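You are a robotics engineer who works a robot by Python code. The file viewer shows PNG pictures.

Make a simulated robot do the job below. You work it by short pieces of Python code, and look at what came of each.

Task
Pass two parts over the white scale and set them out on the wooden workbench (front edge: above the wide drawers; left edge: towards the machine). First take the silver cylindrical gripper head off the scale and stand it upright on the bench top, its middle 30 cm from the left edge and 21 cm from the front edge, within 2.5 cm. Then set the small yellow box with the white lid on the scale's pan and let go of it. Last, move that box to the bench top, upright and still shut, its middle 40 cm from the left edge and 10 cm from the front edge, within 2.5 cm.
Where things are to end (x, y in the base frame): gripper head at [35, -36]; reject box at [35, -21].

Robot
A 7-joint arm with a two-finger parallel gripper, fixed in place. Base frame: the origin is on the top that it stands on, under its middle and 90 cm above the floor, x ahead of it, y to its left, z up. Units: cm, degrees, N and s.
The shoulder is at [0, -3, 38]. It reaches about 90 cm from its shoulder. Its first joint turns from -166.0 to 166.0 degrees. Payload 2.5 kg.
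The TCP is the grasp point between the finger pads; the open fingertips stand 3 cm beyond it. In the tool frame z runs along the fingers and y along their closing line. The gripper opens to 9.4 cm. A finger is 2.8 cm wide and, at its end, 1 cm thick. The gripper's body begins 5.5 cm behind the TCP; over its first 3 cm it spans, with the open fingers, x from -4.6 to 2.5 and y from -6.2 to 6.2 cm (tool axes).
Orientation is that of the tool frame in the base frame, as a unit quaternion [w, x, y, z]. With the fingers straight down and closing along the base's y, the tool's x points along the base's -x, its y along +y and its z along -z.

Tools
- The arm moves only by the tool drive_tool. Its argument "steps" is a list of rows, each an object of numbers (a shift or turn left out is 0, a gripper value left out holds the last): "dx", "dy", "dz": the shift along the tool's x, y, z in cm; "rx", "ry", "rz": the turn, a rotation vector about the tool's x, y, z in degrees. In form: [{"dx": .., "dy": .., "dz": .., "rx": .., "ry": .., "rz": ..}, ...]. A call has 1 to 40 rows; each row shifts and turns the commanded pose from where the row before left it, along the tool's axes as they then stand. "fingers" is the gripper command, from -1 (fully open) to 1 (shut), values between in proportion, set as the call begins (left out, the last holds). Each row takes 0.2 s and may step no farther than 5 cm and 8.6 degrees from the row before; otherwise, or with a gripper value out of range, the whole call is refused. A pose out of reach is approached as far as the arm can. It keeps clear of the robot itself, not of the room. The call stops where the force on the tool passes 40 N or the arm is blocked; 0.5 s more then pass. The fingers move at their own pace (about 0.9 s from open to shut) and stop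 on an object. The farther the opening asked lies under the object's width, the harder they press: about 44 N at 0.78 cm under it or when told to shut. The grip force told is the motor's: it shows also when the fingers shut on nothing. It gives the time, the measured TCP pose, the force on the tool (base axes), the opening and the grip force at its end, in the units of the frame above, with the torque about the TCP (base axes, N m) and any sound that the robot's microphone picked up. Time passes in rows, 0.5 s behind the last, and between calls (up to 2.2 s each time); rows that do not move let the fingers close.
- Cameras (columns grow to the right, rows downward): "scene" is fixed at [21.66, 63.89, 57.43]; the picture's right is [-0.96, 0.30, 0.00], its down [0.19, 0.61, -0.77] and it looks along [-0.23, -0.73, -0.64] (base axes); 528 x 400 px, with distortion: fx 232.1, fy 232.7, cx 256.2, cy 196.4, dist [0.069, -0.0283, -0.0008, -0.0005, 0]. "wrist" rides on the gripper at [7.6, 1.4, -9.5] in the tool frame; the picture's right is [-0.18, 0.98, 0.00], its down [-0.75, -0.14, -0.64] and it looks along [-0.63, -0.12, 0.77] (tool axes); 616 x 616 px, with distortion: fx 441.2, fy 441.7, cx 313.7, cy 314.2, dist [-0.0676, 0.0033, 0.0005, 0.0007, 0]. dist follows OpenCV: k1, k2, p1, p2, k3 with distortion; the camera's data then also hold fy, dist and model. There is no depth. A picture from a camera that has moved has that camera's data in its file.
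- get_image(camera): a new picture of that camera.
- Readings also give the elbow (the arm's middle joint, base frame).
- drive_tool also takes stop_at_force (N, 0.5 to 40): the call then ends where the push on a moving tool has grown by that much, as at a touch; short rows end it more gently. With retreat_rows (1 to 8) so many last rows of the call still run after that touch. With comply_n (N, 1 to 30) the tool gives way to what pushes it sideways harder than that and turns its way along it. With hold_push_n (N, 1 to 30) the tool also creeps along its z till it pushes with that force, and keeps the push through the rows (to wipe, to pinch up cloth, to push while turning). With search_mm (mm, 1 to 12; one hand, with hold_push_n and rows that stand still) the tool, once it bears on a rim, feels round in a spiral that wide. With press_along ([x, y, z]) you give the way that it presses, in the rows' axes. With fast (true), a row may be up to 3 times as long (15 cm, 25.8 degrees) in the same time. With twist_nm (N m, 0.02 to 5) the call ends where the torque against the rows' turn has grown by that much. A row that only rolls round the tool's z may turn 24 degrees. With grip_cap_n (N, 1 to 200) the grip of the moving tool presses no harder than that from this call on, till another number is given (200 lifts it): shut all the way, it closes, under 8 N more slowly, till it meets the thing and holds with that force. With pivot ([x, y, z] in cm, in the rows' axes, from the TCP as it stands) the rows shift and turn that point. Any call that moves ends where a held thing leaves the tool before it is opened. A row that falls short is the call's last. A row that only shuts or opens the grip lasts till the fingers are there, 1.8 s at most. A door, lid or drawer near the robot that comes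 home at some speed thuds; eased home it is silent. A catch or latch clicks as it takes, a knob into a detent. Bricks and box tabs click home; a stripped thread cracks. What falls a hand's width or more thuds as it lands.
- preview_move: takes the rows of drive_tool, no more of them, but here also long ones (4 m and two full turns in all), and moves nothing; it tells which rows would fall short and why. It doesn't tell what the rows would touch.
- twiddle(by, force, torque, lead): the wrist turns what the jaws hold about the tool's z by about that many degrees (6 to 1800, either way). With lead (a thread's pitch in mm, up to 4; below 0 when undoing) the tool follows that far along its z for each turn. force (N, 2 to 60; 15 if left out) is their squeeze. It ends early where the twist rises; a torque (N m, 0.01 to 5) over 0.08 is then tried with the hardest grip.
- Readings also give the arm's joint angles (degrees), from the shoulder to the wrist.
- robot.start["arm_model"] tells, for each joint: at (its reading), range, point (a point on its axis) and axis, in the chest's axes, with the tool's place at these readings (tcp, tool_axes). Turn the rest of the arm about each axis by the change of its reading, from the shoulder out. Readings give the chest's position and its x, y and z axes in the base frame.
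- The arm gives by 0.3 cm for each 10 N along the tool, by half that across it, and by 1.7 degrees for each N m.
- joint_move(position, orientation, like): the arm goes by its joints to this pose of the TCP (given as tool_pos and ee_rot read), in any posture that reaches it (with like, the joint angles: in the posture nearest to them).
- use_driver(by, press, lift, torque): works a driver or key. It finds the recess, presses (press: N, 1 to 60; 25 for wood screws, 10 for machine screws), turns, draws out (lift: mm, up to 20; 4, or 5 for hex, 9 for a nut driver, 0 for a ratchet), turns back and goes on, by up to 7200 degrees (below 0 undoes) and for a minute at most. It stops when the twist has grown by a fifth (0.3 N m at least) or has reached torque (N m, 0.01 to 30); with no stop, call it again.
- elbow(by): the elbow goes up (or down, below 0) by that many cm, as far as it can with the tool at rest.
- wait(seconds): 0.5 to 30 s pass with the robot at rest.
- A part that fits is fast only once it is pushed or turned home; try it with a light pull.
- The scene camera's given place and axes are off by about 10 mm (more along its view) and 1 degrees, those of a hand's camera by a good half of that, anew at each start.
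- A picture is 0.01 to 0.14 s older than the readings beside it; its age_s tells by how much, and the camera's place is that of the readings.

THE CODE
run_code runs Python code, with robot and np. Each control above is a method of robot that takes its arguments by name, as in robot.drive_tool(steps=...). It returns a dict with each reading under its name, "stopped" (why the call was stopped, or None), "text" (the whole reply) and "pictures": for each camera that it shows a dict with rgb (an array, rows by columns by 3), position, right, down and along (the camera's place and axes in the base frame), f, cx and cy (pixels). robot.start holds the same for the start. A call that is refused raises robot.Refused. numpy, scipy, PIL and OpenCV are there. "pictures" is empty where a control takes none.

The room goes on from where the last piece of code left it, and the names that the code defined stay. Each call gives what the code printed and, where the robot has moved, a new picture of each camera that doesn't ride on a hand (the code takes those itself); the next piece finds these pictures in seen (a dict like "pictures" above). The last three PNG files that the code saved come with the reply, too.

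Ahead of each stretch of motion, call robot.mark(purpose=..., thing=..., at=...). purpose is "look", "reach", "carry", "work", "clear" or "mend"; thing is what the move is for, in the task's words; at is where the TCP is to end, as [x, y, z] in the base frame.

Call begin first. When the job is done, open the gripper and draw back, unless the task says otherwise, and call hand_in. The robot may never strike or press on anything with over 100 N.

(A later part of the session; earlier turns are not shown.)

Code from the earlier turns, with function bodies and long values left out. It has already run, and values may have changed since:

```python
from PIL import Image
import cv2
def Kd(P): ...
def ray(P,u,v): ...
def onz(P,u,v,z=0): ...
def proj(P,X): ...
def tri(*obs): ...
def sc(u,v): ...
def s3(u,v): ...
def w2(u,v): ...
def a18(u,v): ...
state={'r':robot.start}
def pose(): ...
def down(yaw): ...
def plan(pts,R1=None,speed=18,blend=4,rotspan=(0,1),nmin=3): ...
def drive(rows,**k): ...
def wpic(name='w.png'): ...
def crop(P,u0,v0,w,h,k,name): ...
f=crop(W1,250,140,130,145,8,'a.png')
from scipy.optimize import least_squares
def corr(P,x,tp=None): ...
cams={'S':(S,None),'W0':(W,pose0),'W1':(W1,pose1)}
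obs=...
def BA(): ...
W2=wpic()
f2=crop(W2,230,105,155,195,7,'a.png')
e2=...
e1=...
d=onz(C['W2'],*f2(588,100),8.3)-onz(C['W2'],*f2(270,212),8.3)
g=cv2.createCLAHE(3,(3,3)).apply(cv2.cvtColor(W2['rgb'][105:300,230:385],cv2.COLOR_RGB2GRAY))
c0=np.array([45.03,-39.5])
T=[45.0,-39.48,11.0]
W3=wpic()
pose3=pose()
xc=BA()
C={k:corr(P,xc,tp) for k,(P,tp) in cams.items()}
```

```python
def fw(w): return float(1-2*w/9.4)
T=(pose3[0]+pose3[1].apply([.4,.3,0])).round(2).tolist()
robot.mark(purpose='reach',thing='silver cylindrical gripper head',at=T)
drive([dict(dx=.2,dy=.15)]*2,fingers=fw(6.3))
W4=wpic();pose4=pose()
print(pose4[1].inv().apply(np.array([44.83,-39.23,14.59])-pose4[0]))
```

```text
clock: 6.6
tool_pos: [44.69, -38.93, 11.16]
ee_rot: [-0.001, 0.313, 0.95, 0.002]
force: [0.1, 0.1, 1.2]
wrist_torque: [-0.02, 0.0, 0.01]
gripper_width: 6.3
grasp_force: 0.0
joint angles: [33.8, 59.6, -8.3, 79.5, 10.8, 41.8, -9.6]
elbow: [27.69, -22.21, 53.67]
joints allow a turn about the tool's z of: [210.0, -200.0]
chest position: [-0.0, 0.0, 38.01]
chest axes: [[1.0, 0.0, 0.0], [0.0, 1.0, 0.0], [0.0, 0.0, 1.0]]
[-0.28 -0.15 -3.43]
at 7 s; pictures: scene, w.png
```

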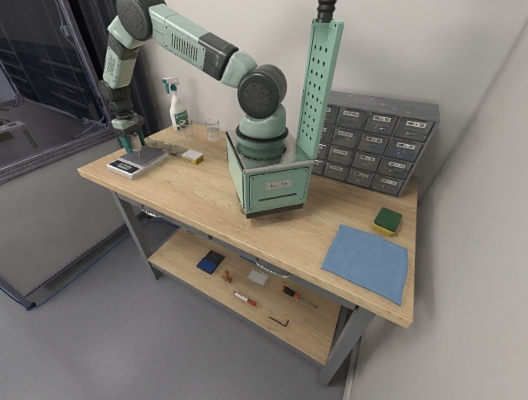

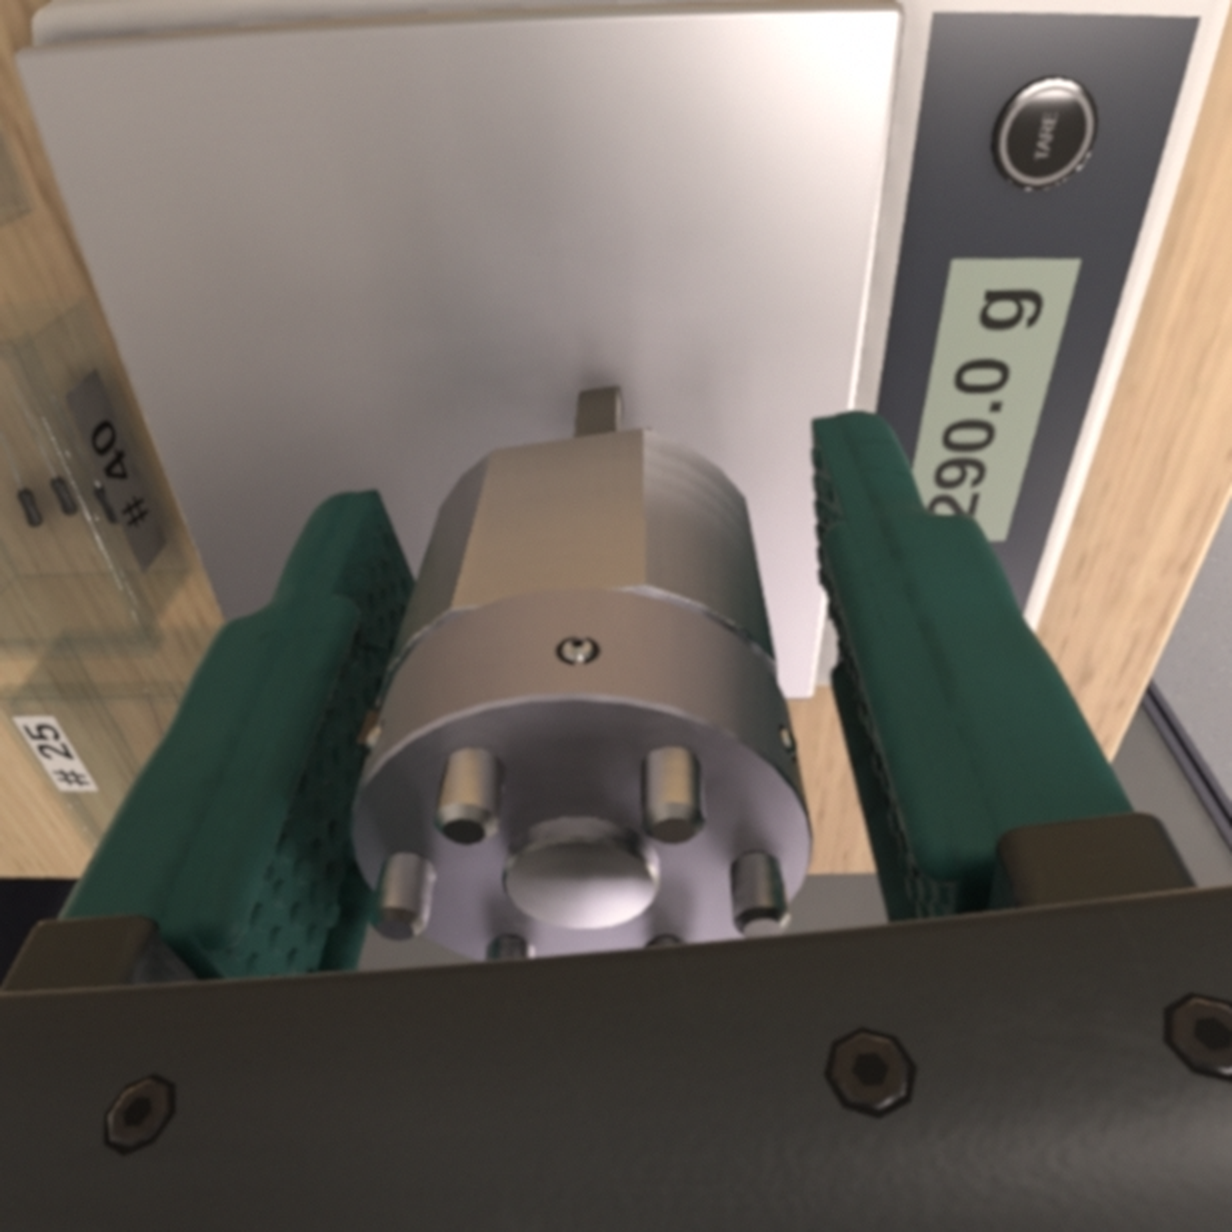

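```python
robot.mark(purpose='reach',thing='silver cylindrical gripper head',at=pose4[0].tolist())
drive([{}]*4,fingers=1,grip_cap_n=25)
W5=wpic();pose5=pose()
```

```text
clock: 8.4
tool_pos: [44.7, -38.93, 11.17]
ee_rot: [-0.001, 0.313, 0.95, 0.002]
force: [0.4, -0.6, 0.1]
mean force: [0.1, 0.06, -0.12]
wrist_torque: [0.01, -0.01, 0.01]
gripper_width: 4.99
grasp_force: 21.5
joint angles: [33.8, 59.6, -8.2, 79.5, 10.8, 41.8, -9.6]
elbow: [27.69, -22.21, 53.67]
joints allow a turn about the tool's z of: [210.0, -200.0]
chest position: [-0.0, 0.0, 38.01]
chest axes: [[1.0, 0.0, 0.0], [0.0, 1.0, 0.0], [0.0, 0.0, 1.0]]
at 8 s; pictures: scene, w.png
```

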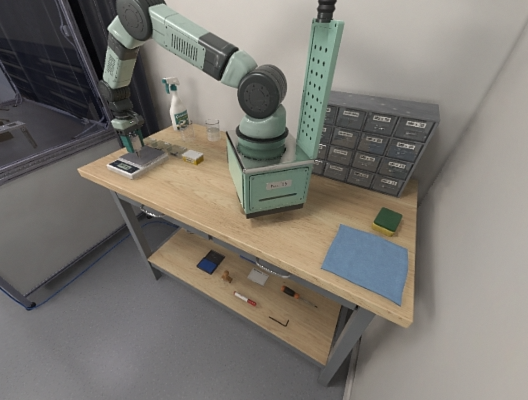

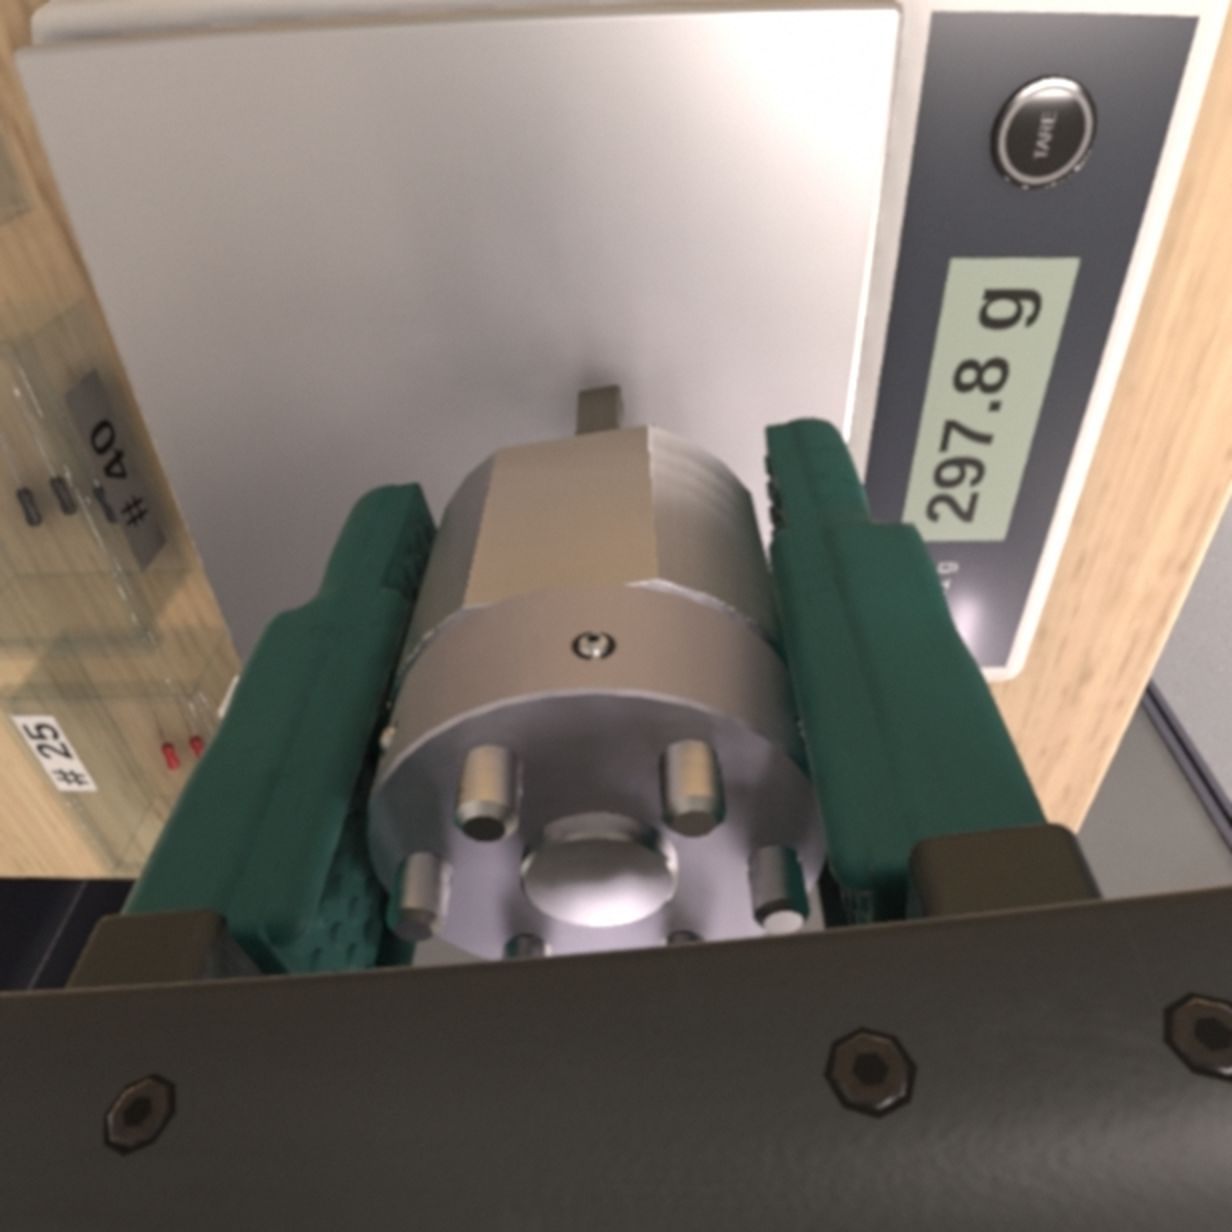

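```python
p=pose()[0]
T=[34.05,-35.0,8.8]
robot.mark(purpose='carry',thing='silver cylindrical gripper head',at=[T[0],T[1],7.4])
drive(plan([[p[0],p[1],14.5],[T[0],T[1],14.5],T],None,speed=13,blend=2.5))
W6=wpic();pose6=pose()
print(pose5[1].as_matrix().round(4).tolist(),pose6[1].as_matrix().round(4).tolist())
S6=robot.get_image(camera='scene')['pictures']['scene'];fs6=crop(S6,100,110,110,75,13,'c.png')
```

```text
clock: 10.9
tool_pos: [34.05, -35.0, 8.46]
ee_rot: [-0.001, 0.313, 0.95, 0.002]
force: [-0.8, -0.3, -3.4]
wrist_torque: [-0.02, 0.02, -0.01]
gripper_width: 4.99
grasp_force: 21.5
joint angles: [39.0, 52.1, -5.6, 105.8, 11.6, 22.8, -16.6]
elbow: [24.12, -23.05, 57.7]
joints allow a turn about the tool's z of: [230.0, -220.0]
chest position: [-0.0, 0.0, 38.01]
chest axes: [[1.0, 0.0, 0.0], [0.0, 1.0, 0.0], [0.0, 0.0, 1.0]]
[[-0.8042, 0.5944, -0.0006], [0.5944, 0.8041, 0.0044], [0.0032, 0.0032, -1.0]] [[-0.8042, 0.5944, -0.0006], [0.5944, 0.8041, 0.0044], [0.0032, 0.0032, -1.0]]
at 11 s; pictures: scene, w.png, c.png
```

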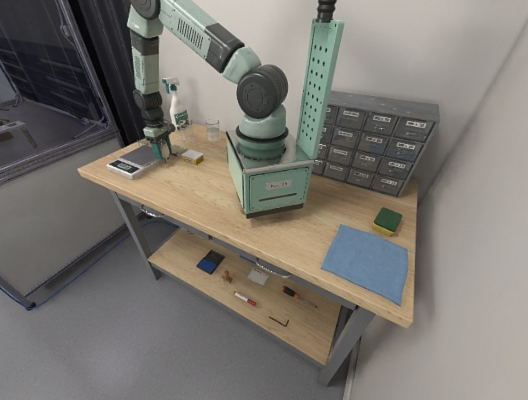

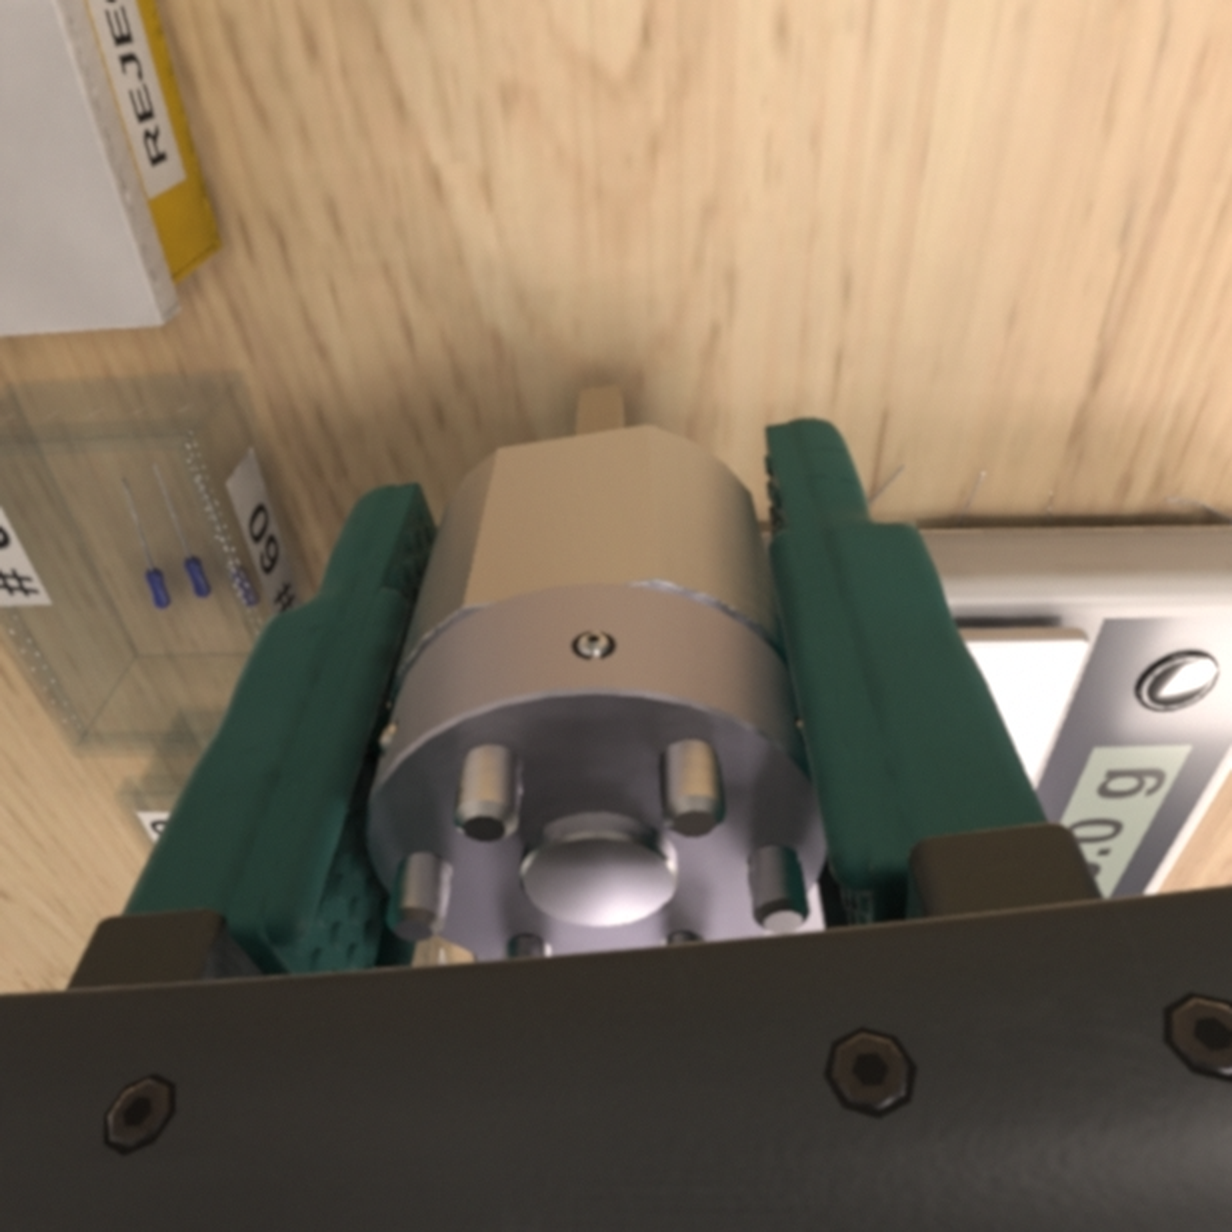

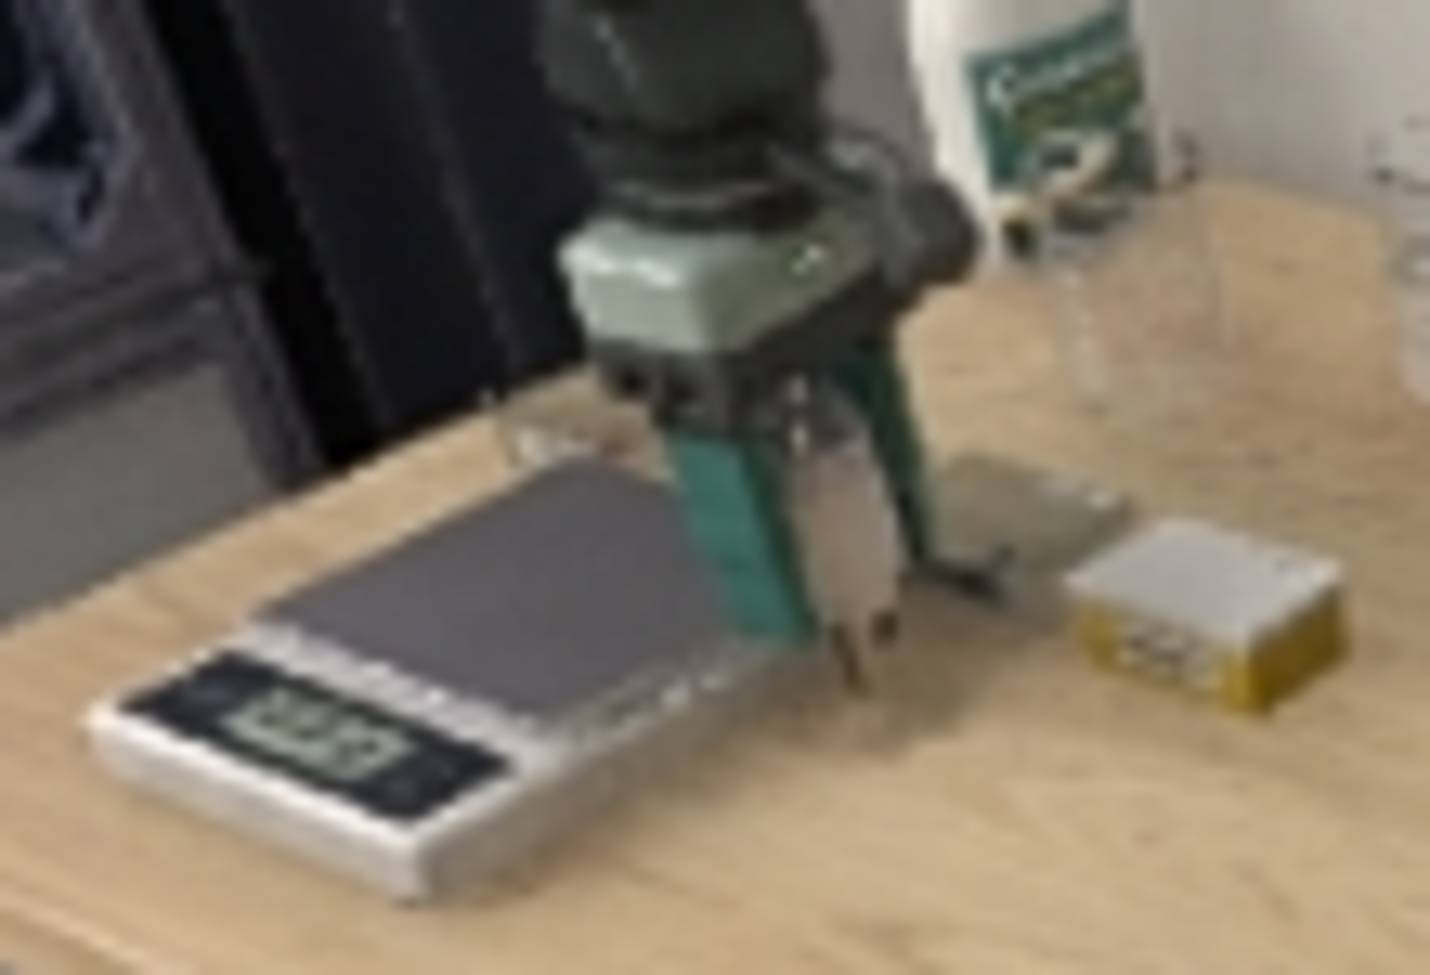

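```python
def shift(Pa,Pb,u,v,h=9):
    a=cv2.cvtColor(Pa['rgb'],cv2.COLOR_RGB2GRAY);b=cv2.cvtColor(Pb['rgb'],cv2.COLOR_RGB2GRAY)
    t=cv2.resize(a[v-h:v+h,u-h:u+h],None,fx=6,fy=6,interpolation=cv2.INTER_CUBIC);s=cv2.resize(b[v-h-14:v+h+14,u-h-14:u+h+14],None,fx=6,fy=6,interpolation=cv2.INTER_CUBIC)
    m=cv2.matchTemplate(s,t,cv2.TM_CCOEFF_NORMED);_,c,_,l=cv2.minMaxLoc(m);return np.array(l)/6-14,round(c,2)
for n,(u,v,h) in dict(ball=(289,325,14),boss=(291,435,30),foot=(299,202,14)).items(): print(n,shift(W4,W5,u,v,h),shift(W5,W6,u,v,h))
robot.mark(purpose='carry',thing='silver cylindrical gripper head',at=[34.05,-35.0,7.4])
rows=[dict(dz=.15,rx=-.2)]*4+[dict(dz=.07)]*16
drive(rows,stop_at_force=3)
print(robot.wait(seconds=.5)['text'])
W7=wpic();pose7=pose()
```

```text
ball (array([ 8. , -2.5]), 0.99) (array([-0.17,  0.  ]), 0.97)
boss (array([ 5. , -0.5]), 0.98) (array([ 1.83, -1.  ]), 0.96)
foot (array([ 0.83, -0.5 ]), 0.95) (array([12.83, -8.83]), 0.6)
clock: 15.4
tool_pos: [34.15, -35.23, 7.0]
ee_rot: [0.002, 0.313, 0.95, 0.006]
force: [-0.4, 1.2, -2.8]
wrist_torque: [0.04, 0.02, 0.02]
gripper_width: 4.99
grasp_force: 21.9
joint angles: [40.2, 54.0, -4.4, 105.0, 11.9, 21.5, -17.3]
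elbow: [24.29, -23.4, 56.51]
joints allow a turn about the tool's z of: [230.0, -220.0]
chest position: [-0.0, 0.0, 38.01]
chest axes: [[1.0, 0.0, 0.0], [0.0, 1.0, 0.0], [0.0, 0.0, 1.0]]
stopped in row 20: the force on the tool changed by as much as was asked; the commanded pose now lies on the row's line, as far along as the tool got
clock: 15.9
tool_pos: [34.15, -35.24, 7.0]
ee_rot: [0.002, 0.313, 0.95, 0.006]
force: [0.3, -0.6, -3.1]
mean force: [-0.02, 0.08, -3.07]
wrist_torque: [0.04, 0.0, -0.01]
gripper_width: 4.99
grasp_force: 21.5
joint angles: [40.2, 54.0, -4.4, 105.0, 11.9, 21.4, -17.3]
elbow: [24.29, -23.4, 56.51]
chest position: [-0.0, 0.0, 38.01]
chest axes: [[1.0, 0.0, 0.0], [0.0, 1.0, 0.0], [0.0, 0.0, 1.0]]
at 16 s; pictures: scene, w.png
```

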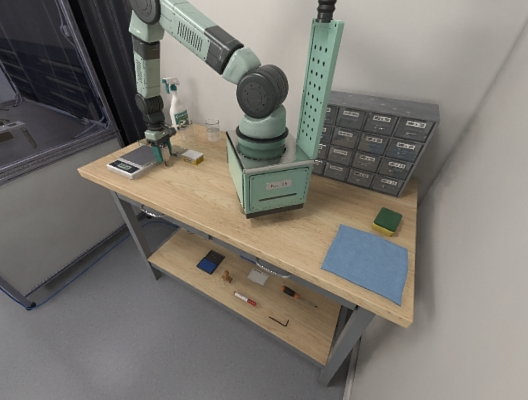

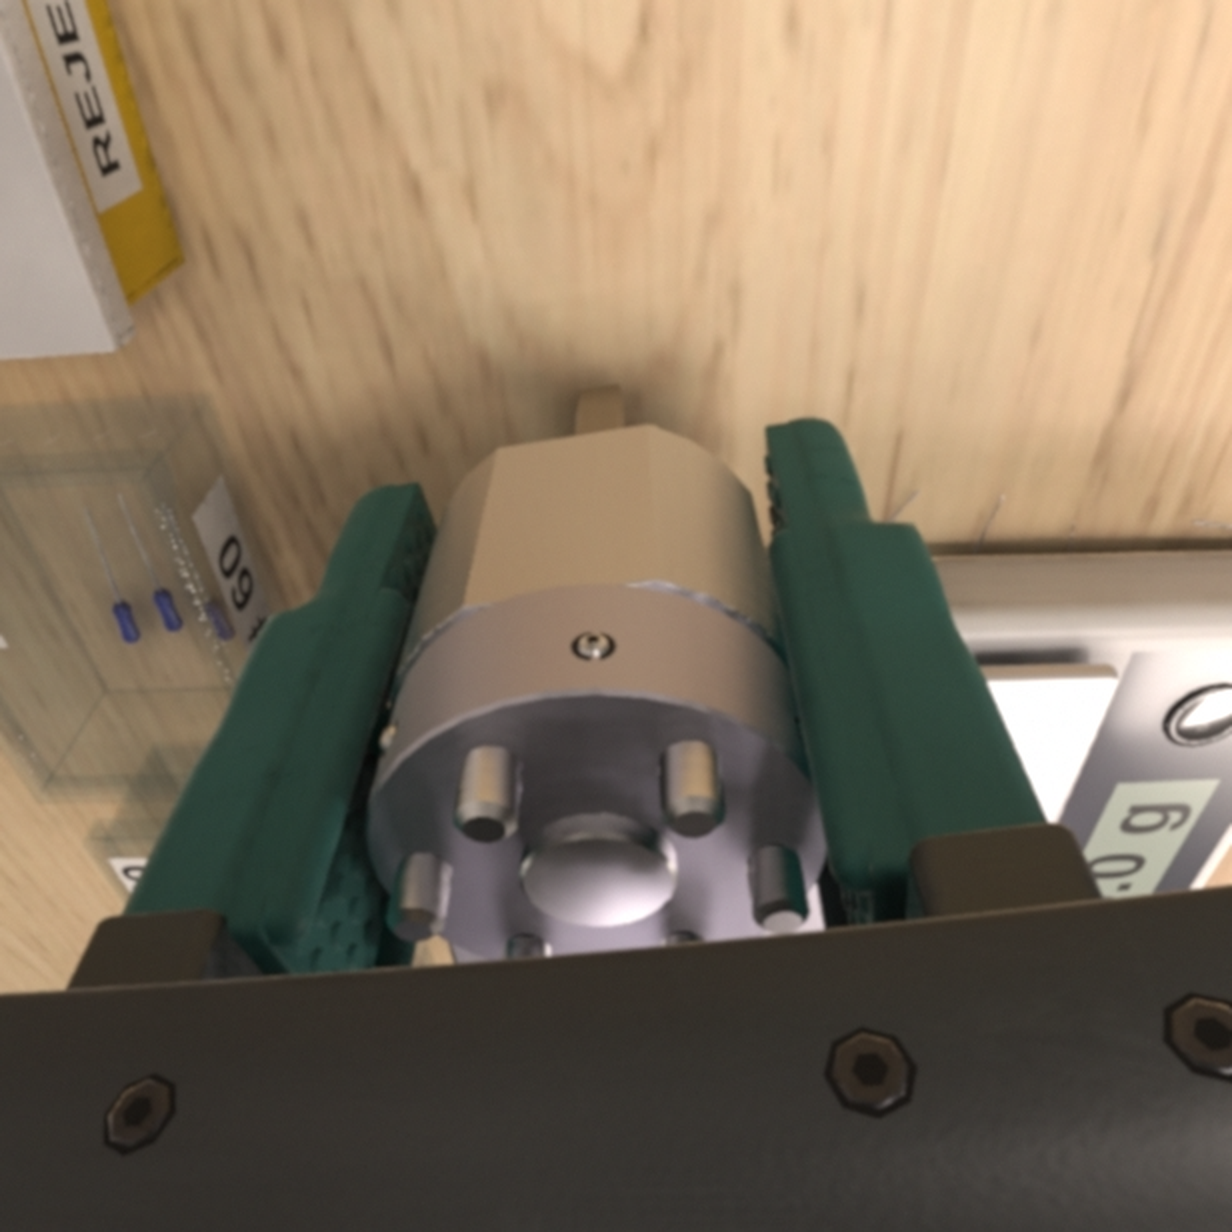

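```python
robot.mark(purpose='carry',thing='silver cylindrical gripper head',at=[34.15,-35.23,6.85])
for i in range(4):
    r=robot.drive_tool(steps=[dict(dz=.05)]*2+[{}]*4);state['r']=r
    print(r['tool_pos'],r['ee_rot'],r.get('mean force'),r['wrist_torque'],r['stopped'])
    if r['mean force'][2]>-1.2: break
W8=wpic();pose8=pose()
```

```text
[33.99, -35.07, 7.14] [0.002, 0.313, 0.95, 0.007] [-0.14, 0.63, -0.07] [0.05, 0.03, 0.0] None
at 17 s; pictures: scene, w.png
```

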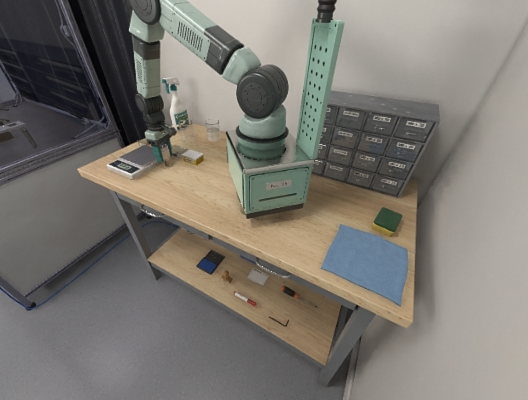

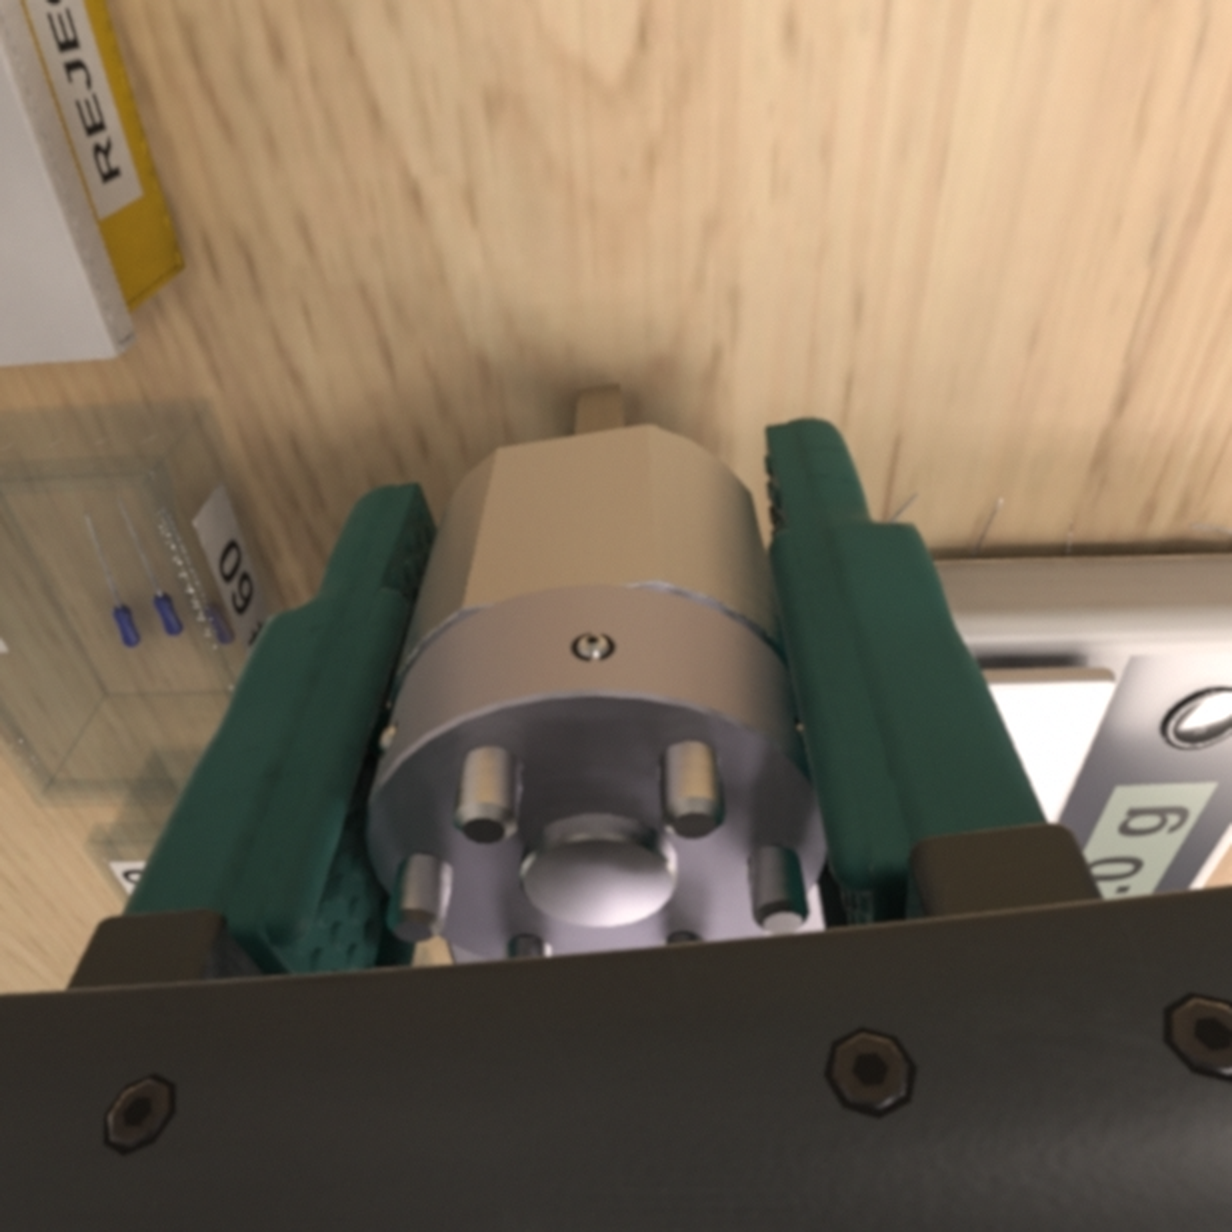

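```python
robot.mark(purpose='clear',thing='silver cylindrical gripper head',at=pose8[0].tolist())
drive([{}]*4,fingers=fw(5.8))
W9=wpic();pose9=pose()
print(shift(W8,W9,296,323,14))
S9=robot.get_image(camera='scene')['pictures']['scene'];crop(S9,100,110,110,75,13,'c.png')
```

```text
clock: 18.4
tool_pos: [34.15, -35.16, 6.92]
ee_rot: [0.002, 0.313, 0.95, 0.007]
force: [0.1, -0.9, -0.4]
mean force: [0.01, 0.07, 0.02]
wrist_torque: [0.01, -0.03, 0.0]
gripper_width: 5.76
grasp_force: 0.1
joint angles: [40.3, 54.1, -4.3, 105.1, 11.9, 21.3, -17.4]
elbow: [24.29, -23.82, 56.3]
joints allow a turn about the tool's z of: [230.0, -220.0]
chest position: [-0.0, 0.0, 38.01]
chest axes: [[1.0, 0.0, 0.0], [0.0, 1.0, 0.0], [0.0, 0.0, 1.0]]
(array([0.83, 4.17]), 0.97)
at 19 s; pictures: scene, w.png, c.png
```

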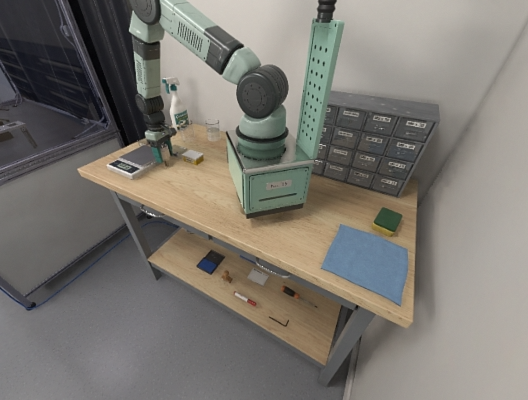

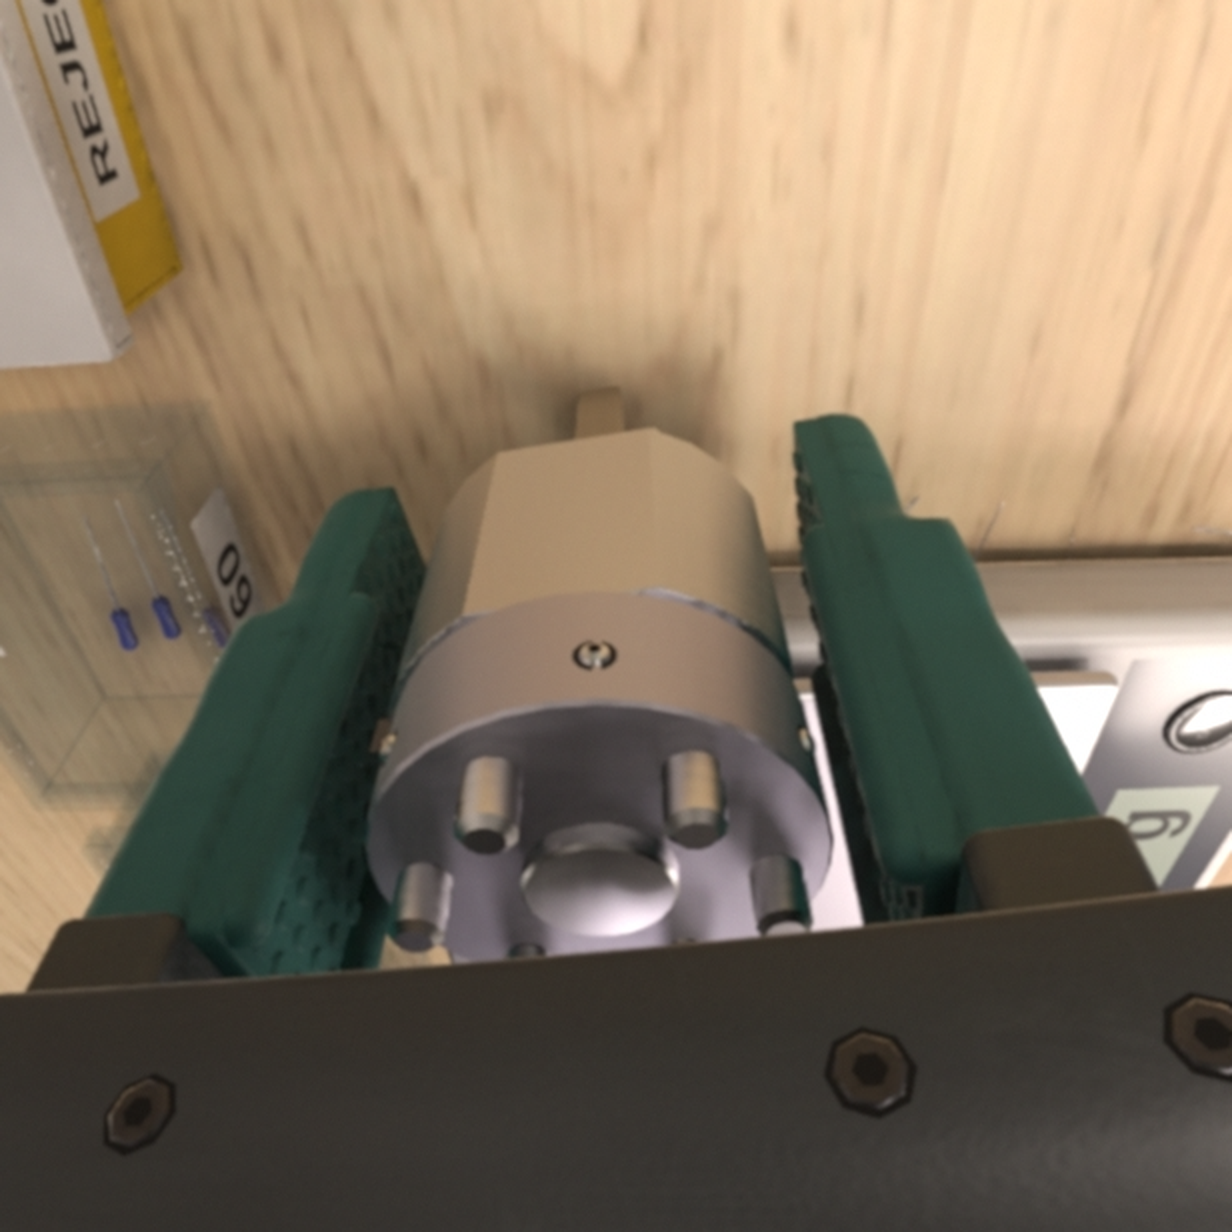

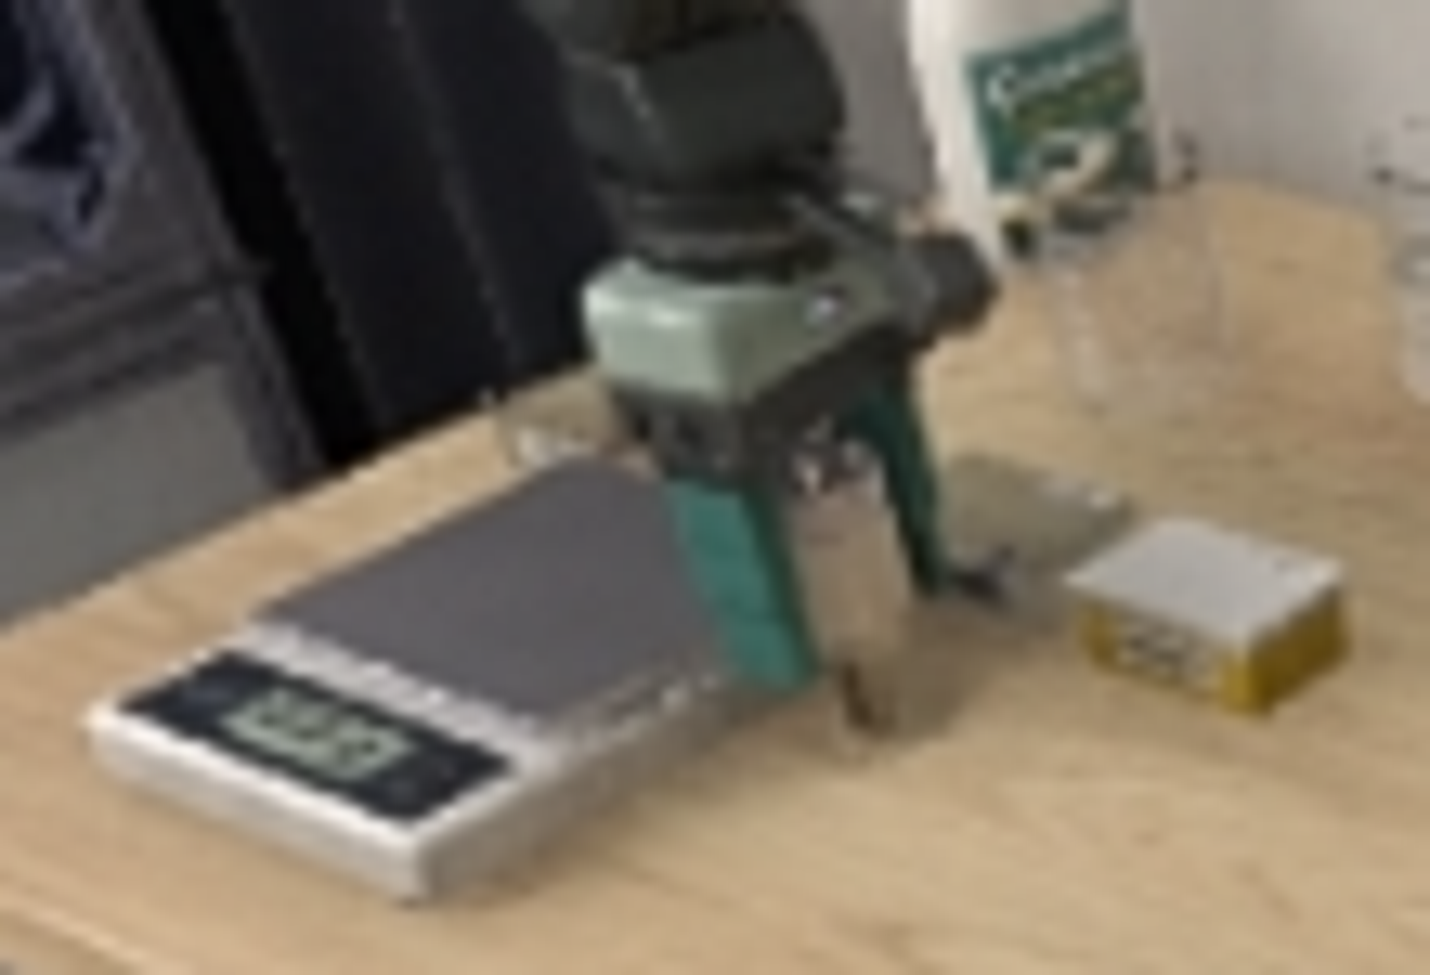

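```python
cams.update(W6=(W6,pose6),W9=(W9,pose9))
C={k:corr(P,xc,tp) for k,(P,tp) in cams.items()}
f6=crop(W6,0,0,150,200,6,'a.png')
def b24(u,v): return (150+(u+.5)/24-.5,130+(v+.5)/24-.5)
print('body FL bottom',onz(C['W6'],*w2(220,246),0),onz(C['W9'],*w2(182,267),0),onz(C['W6'],*w2(162,0),0))
for z in (2.8,3,3.2,3.4):
    print(z,'lid FL top',onz(C['W6'],*w2(163,325),z),onz(C['W9'],*w2(115,361),z),'front',onz(C['W6'],*w2(66,0),z),'left',onz(C['W6'],*w2(0,335),z),onz(C['W1'],*w2(200,2),z),onz(C['W1'],*w2(43,49),z))
    print('   scene',[onz(C['S'],*b24(*p),z) for p in [(755,600),(1100,705),(1295,555),(975,475)]])
print('scene bottom',[onz(C['S'],*b24(*p),0) for p in [(800,750),(1125,850),(1305,715)]])
print('glasses',onz(C['S'],*sc(945,400),0),onz(C['S'],*sc(1150,390),0),'bottle',onz(C['S'],*sc(885,315),0))
```

```text
body FL bottom [ 26.78 -38.19   0.  ] [ 26.72 -38.     0.  ] [ 24.04 -35.2    0.  ]
2.8 lid FL top [ 27.07 -38.6    2.8 ] [ 27.02 -38.49   2.8 ] front [ 23.82 -35.15   2.8 ] left [ 24.94 -40.71   2.8 ] [ 27.1  -38.12   2.8 ] [ 22.86 -42.36   2.8 ]
   scene [array([ 27.21, -38.77,   2.8 ]), array([ 21.17, -33.02,   2.8 ]), array([ 16.92, -37.88,   2.8 ]), array([ 22.72, -42.82,   2.8 ])]
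3 lid FL top [ 27.1  -38.47   3.  ] [ 27.05 -38.35   3.  ] front [ 23.9  -35.07   3.  ] left [ 25.   -40.56   3.  ] [ 27.17 -38.07   3.  ] [ 22.95 -42.28   3.  ]
   scene [array([ 27.19, -38.4 ,   3.  ]), array([ 21.17, -32.67,   3.  ]), array([ 16.93, -37.51,   3.  ]), array([ 22.72, -42.43,   3.  ])]
3.2 lid FL top [ 27.13 -38.34   3.2 ] [ 27.08 -38.21   3.2 ] front [ 23.98 -34.99   3.2 ] left [ 25.06 -40.4    3.2 ] [ 27.23 -38.01   3.2 ] [ 23.04 -42.2    3.2 ]
   scene [array([ 27.17, -38.02,   3.2 ]), array([ 21.17, -32.32,   3.2 ]), array([ 16.95, -37.14,   3.2 ]), array([ 22.71, -42.04,   3.2 ])]
3.4 lid FL top [ 27.16 -38.21   3.4 ] [ 27.12 -38.06   3.4 ] front [ 24.05 -34.91   3.4 ] left [ 25.12 -40.24   3.4 ] [ 27.3  -37.96   3.4 ] [ 23.13 -42.12   3.4 ]
   scene [array([ 27.15, -37.65,   3.4 ]), array([ 21.17, -31.97,   3.4 ]), array([ 16.97, -36.77,   3.4 ]), array([ 22.71, -41.66,   3.4 ])]
scene bottom [array([ 26.96, -37.73,   0.  ]), array([ 21.21, -32.34,   0.  ]), array([ 17.27, -36.51,   0.  ])]
glasses [ 23.19 -59.73   0.  ] [  9.53 -57.77   0.  ] bottle [ 26.38 -74.82   0.  ]
at 19 s; pictures: a.png
```

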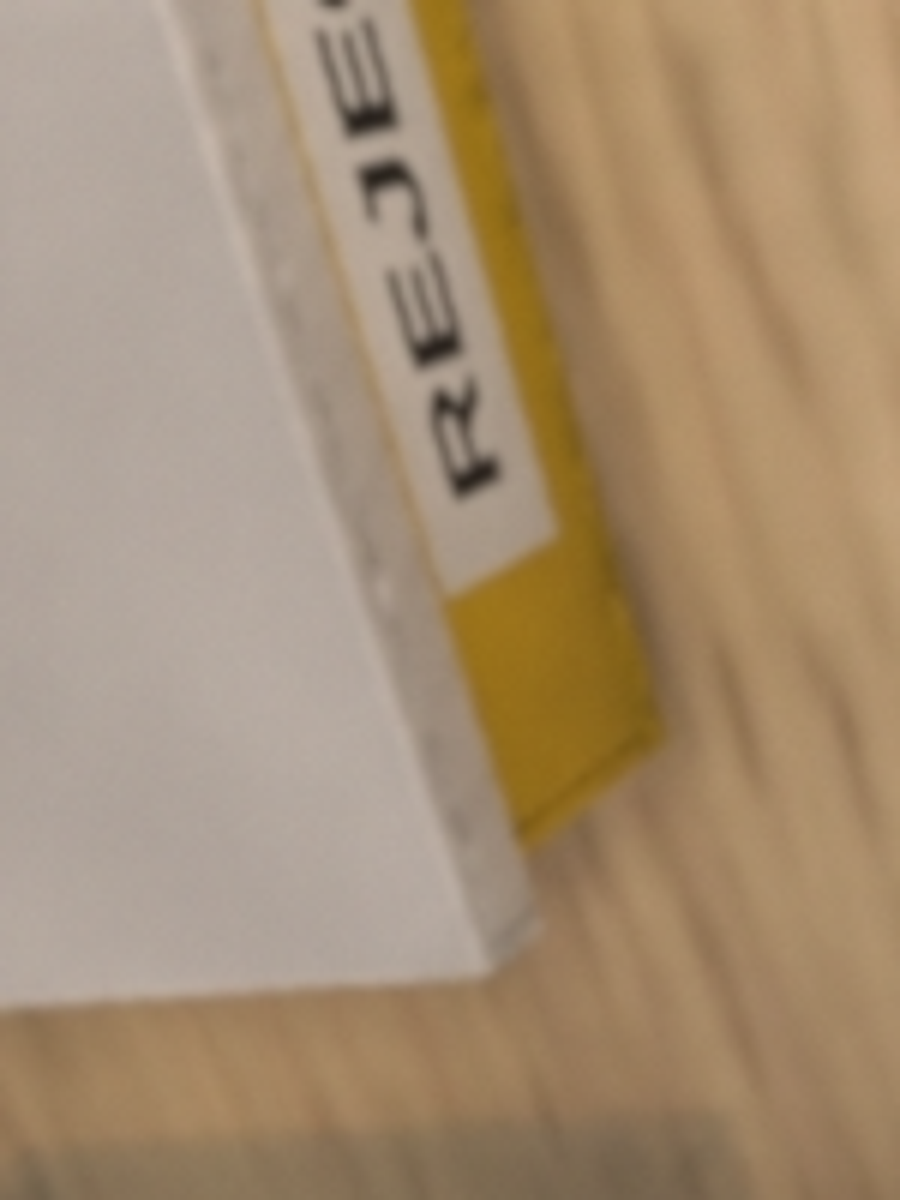

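```python
p=pose()[0]
robot.mark(purpose='clear',thing='silver cylindrical gripper head',at=[p[0],p[1],15.5])
rows=[{}]+plan([[p[0],p[1],15.5]],None,speed=12)
drive(rows,fingers=fw(8.4))
Wa=wpic('wa.png');posea=pose()
T=[22.05,-37.5,11.5]
robot.mark(purpose='reach',thing='small yellow box with the white lid',at=T)
drive(plan([[p[0]-3,p[1]-.5,16.7],[22.05,-37.5,16.5],T],down(-46.3),speed=17,blend=4))
Wb=wpic();poseb=pose()
Sb=robot.get_image(camera='scene')['pictures']['scene'];crop(Sb,100,100,120,85,12,'c.png')
```

```text
clock: 20.9
tool_pos: [34.09, -35.05, 15.67]
ee_rot: [0.003, 0.315, 0.949, 0.006]
force: [0.1, 0.1, -0.3]
wrist_torque: [-0.02, 0.01, 0.01]
gripper_width: 8.39
grasp_force: 0.0
joint angles: [38.5, 42.7, -6.6, 107.7, 10.5, 30.2, -15.9]
elbow: [21.07, -20.64, 62.52]
joints allow a turn about the tool's z of: [230.0, -220.0]
chest position: [-0.0, 0.0, 38.01]
chest axes: [[1.0, 0.0, 0.0], [0.0, 1.0, 0.0], [0.0, 0.0, 1.0]]
clock: 22.8
tool_pos: [22.08, -37.55, 11.33]
ee_rot: [-0.001, 0.389, 0.921, 0.001]
force: [0.9, 0.0, 0.4]
wrist_torque: [0.0, -0.02, 0.0]
gripper_width: 8.39
grasp_force: 0.1
joint angles: [52.9, 44.1, -5.5, 118.9, 13.0, 17.7, -23.5]
elbow: [16.83, -25.72, 61.67]
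joints allow a turn about the tool's z of: [240.0, -220.0]
chest position: [-0.0, 0.0, 38.01]
chest axes: [[1.0, 0.0, 0.0], [0.0, 1.0, 0.0], [0.0, 0.0, 1.0]]
at 23 s; pictures: scene, wa.png, w.png, c.png
```

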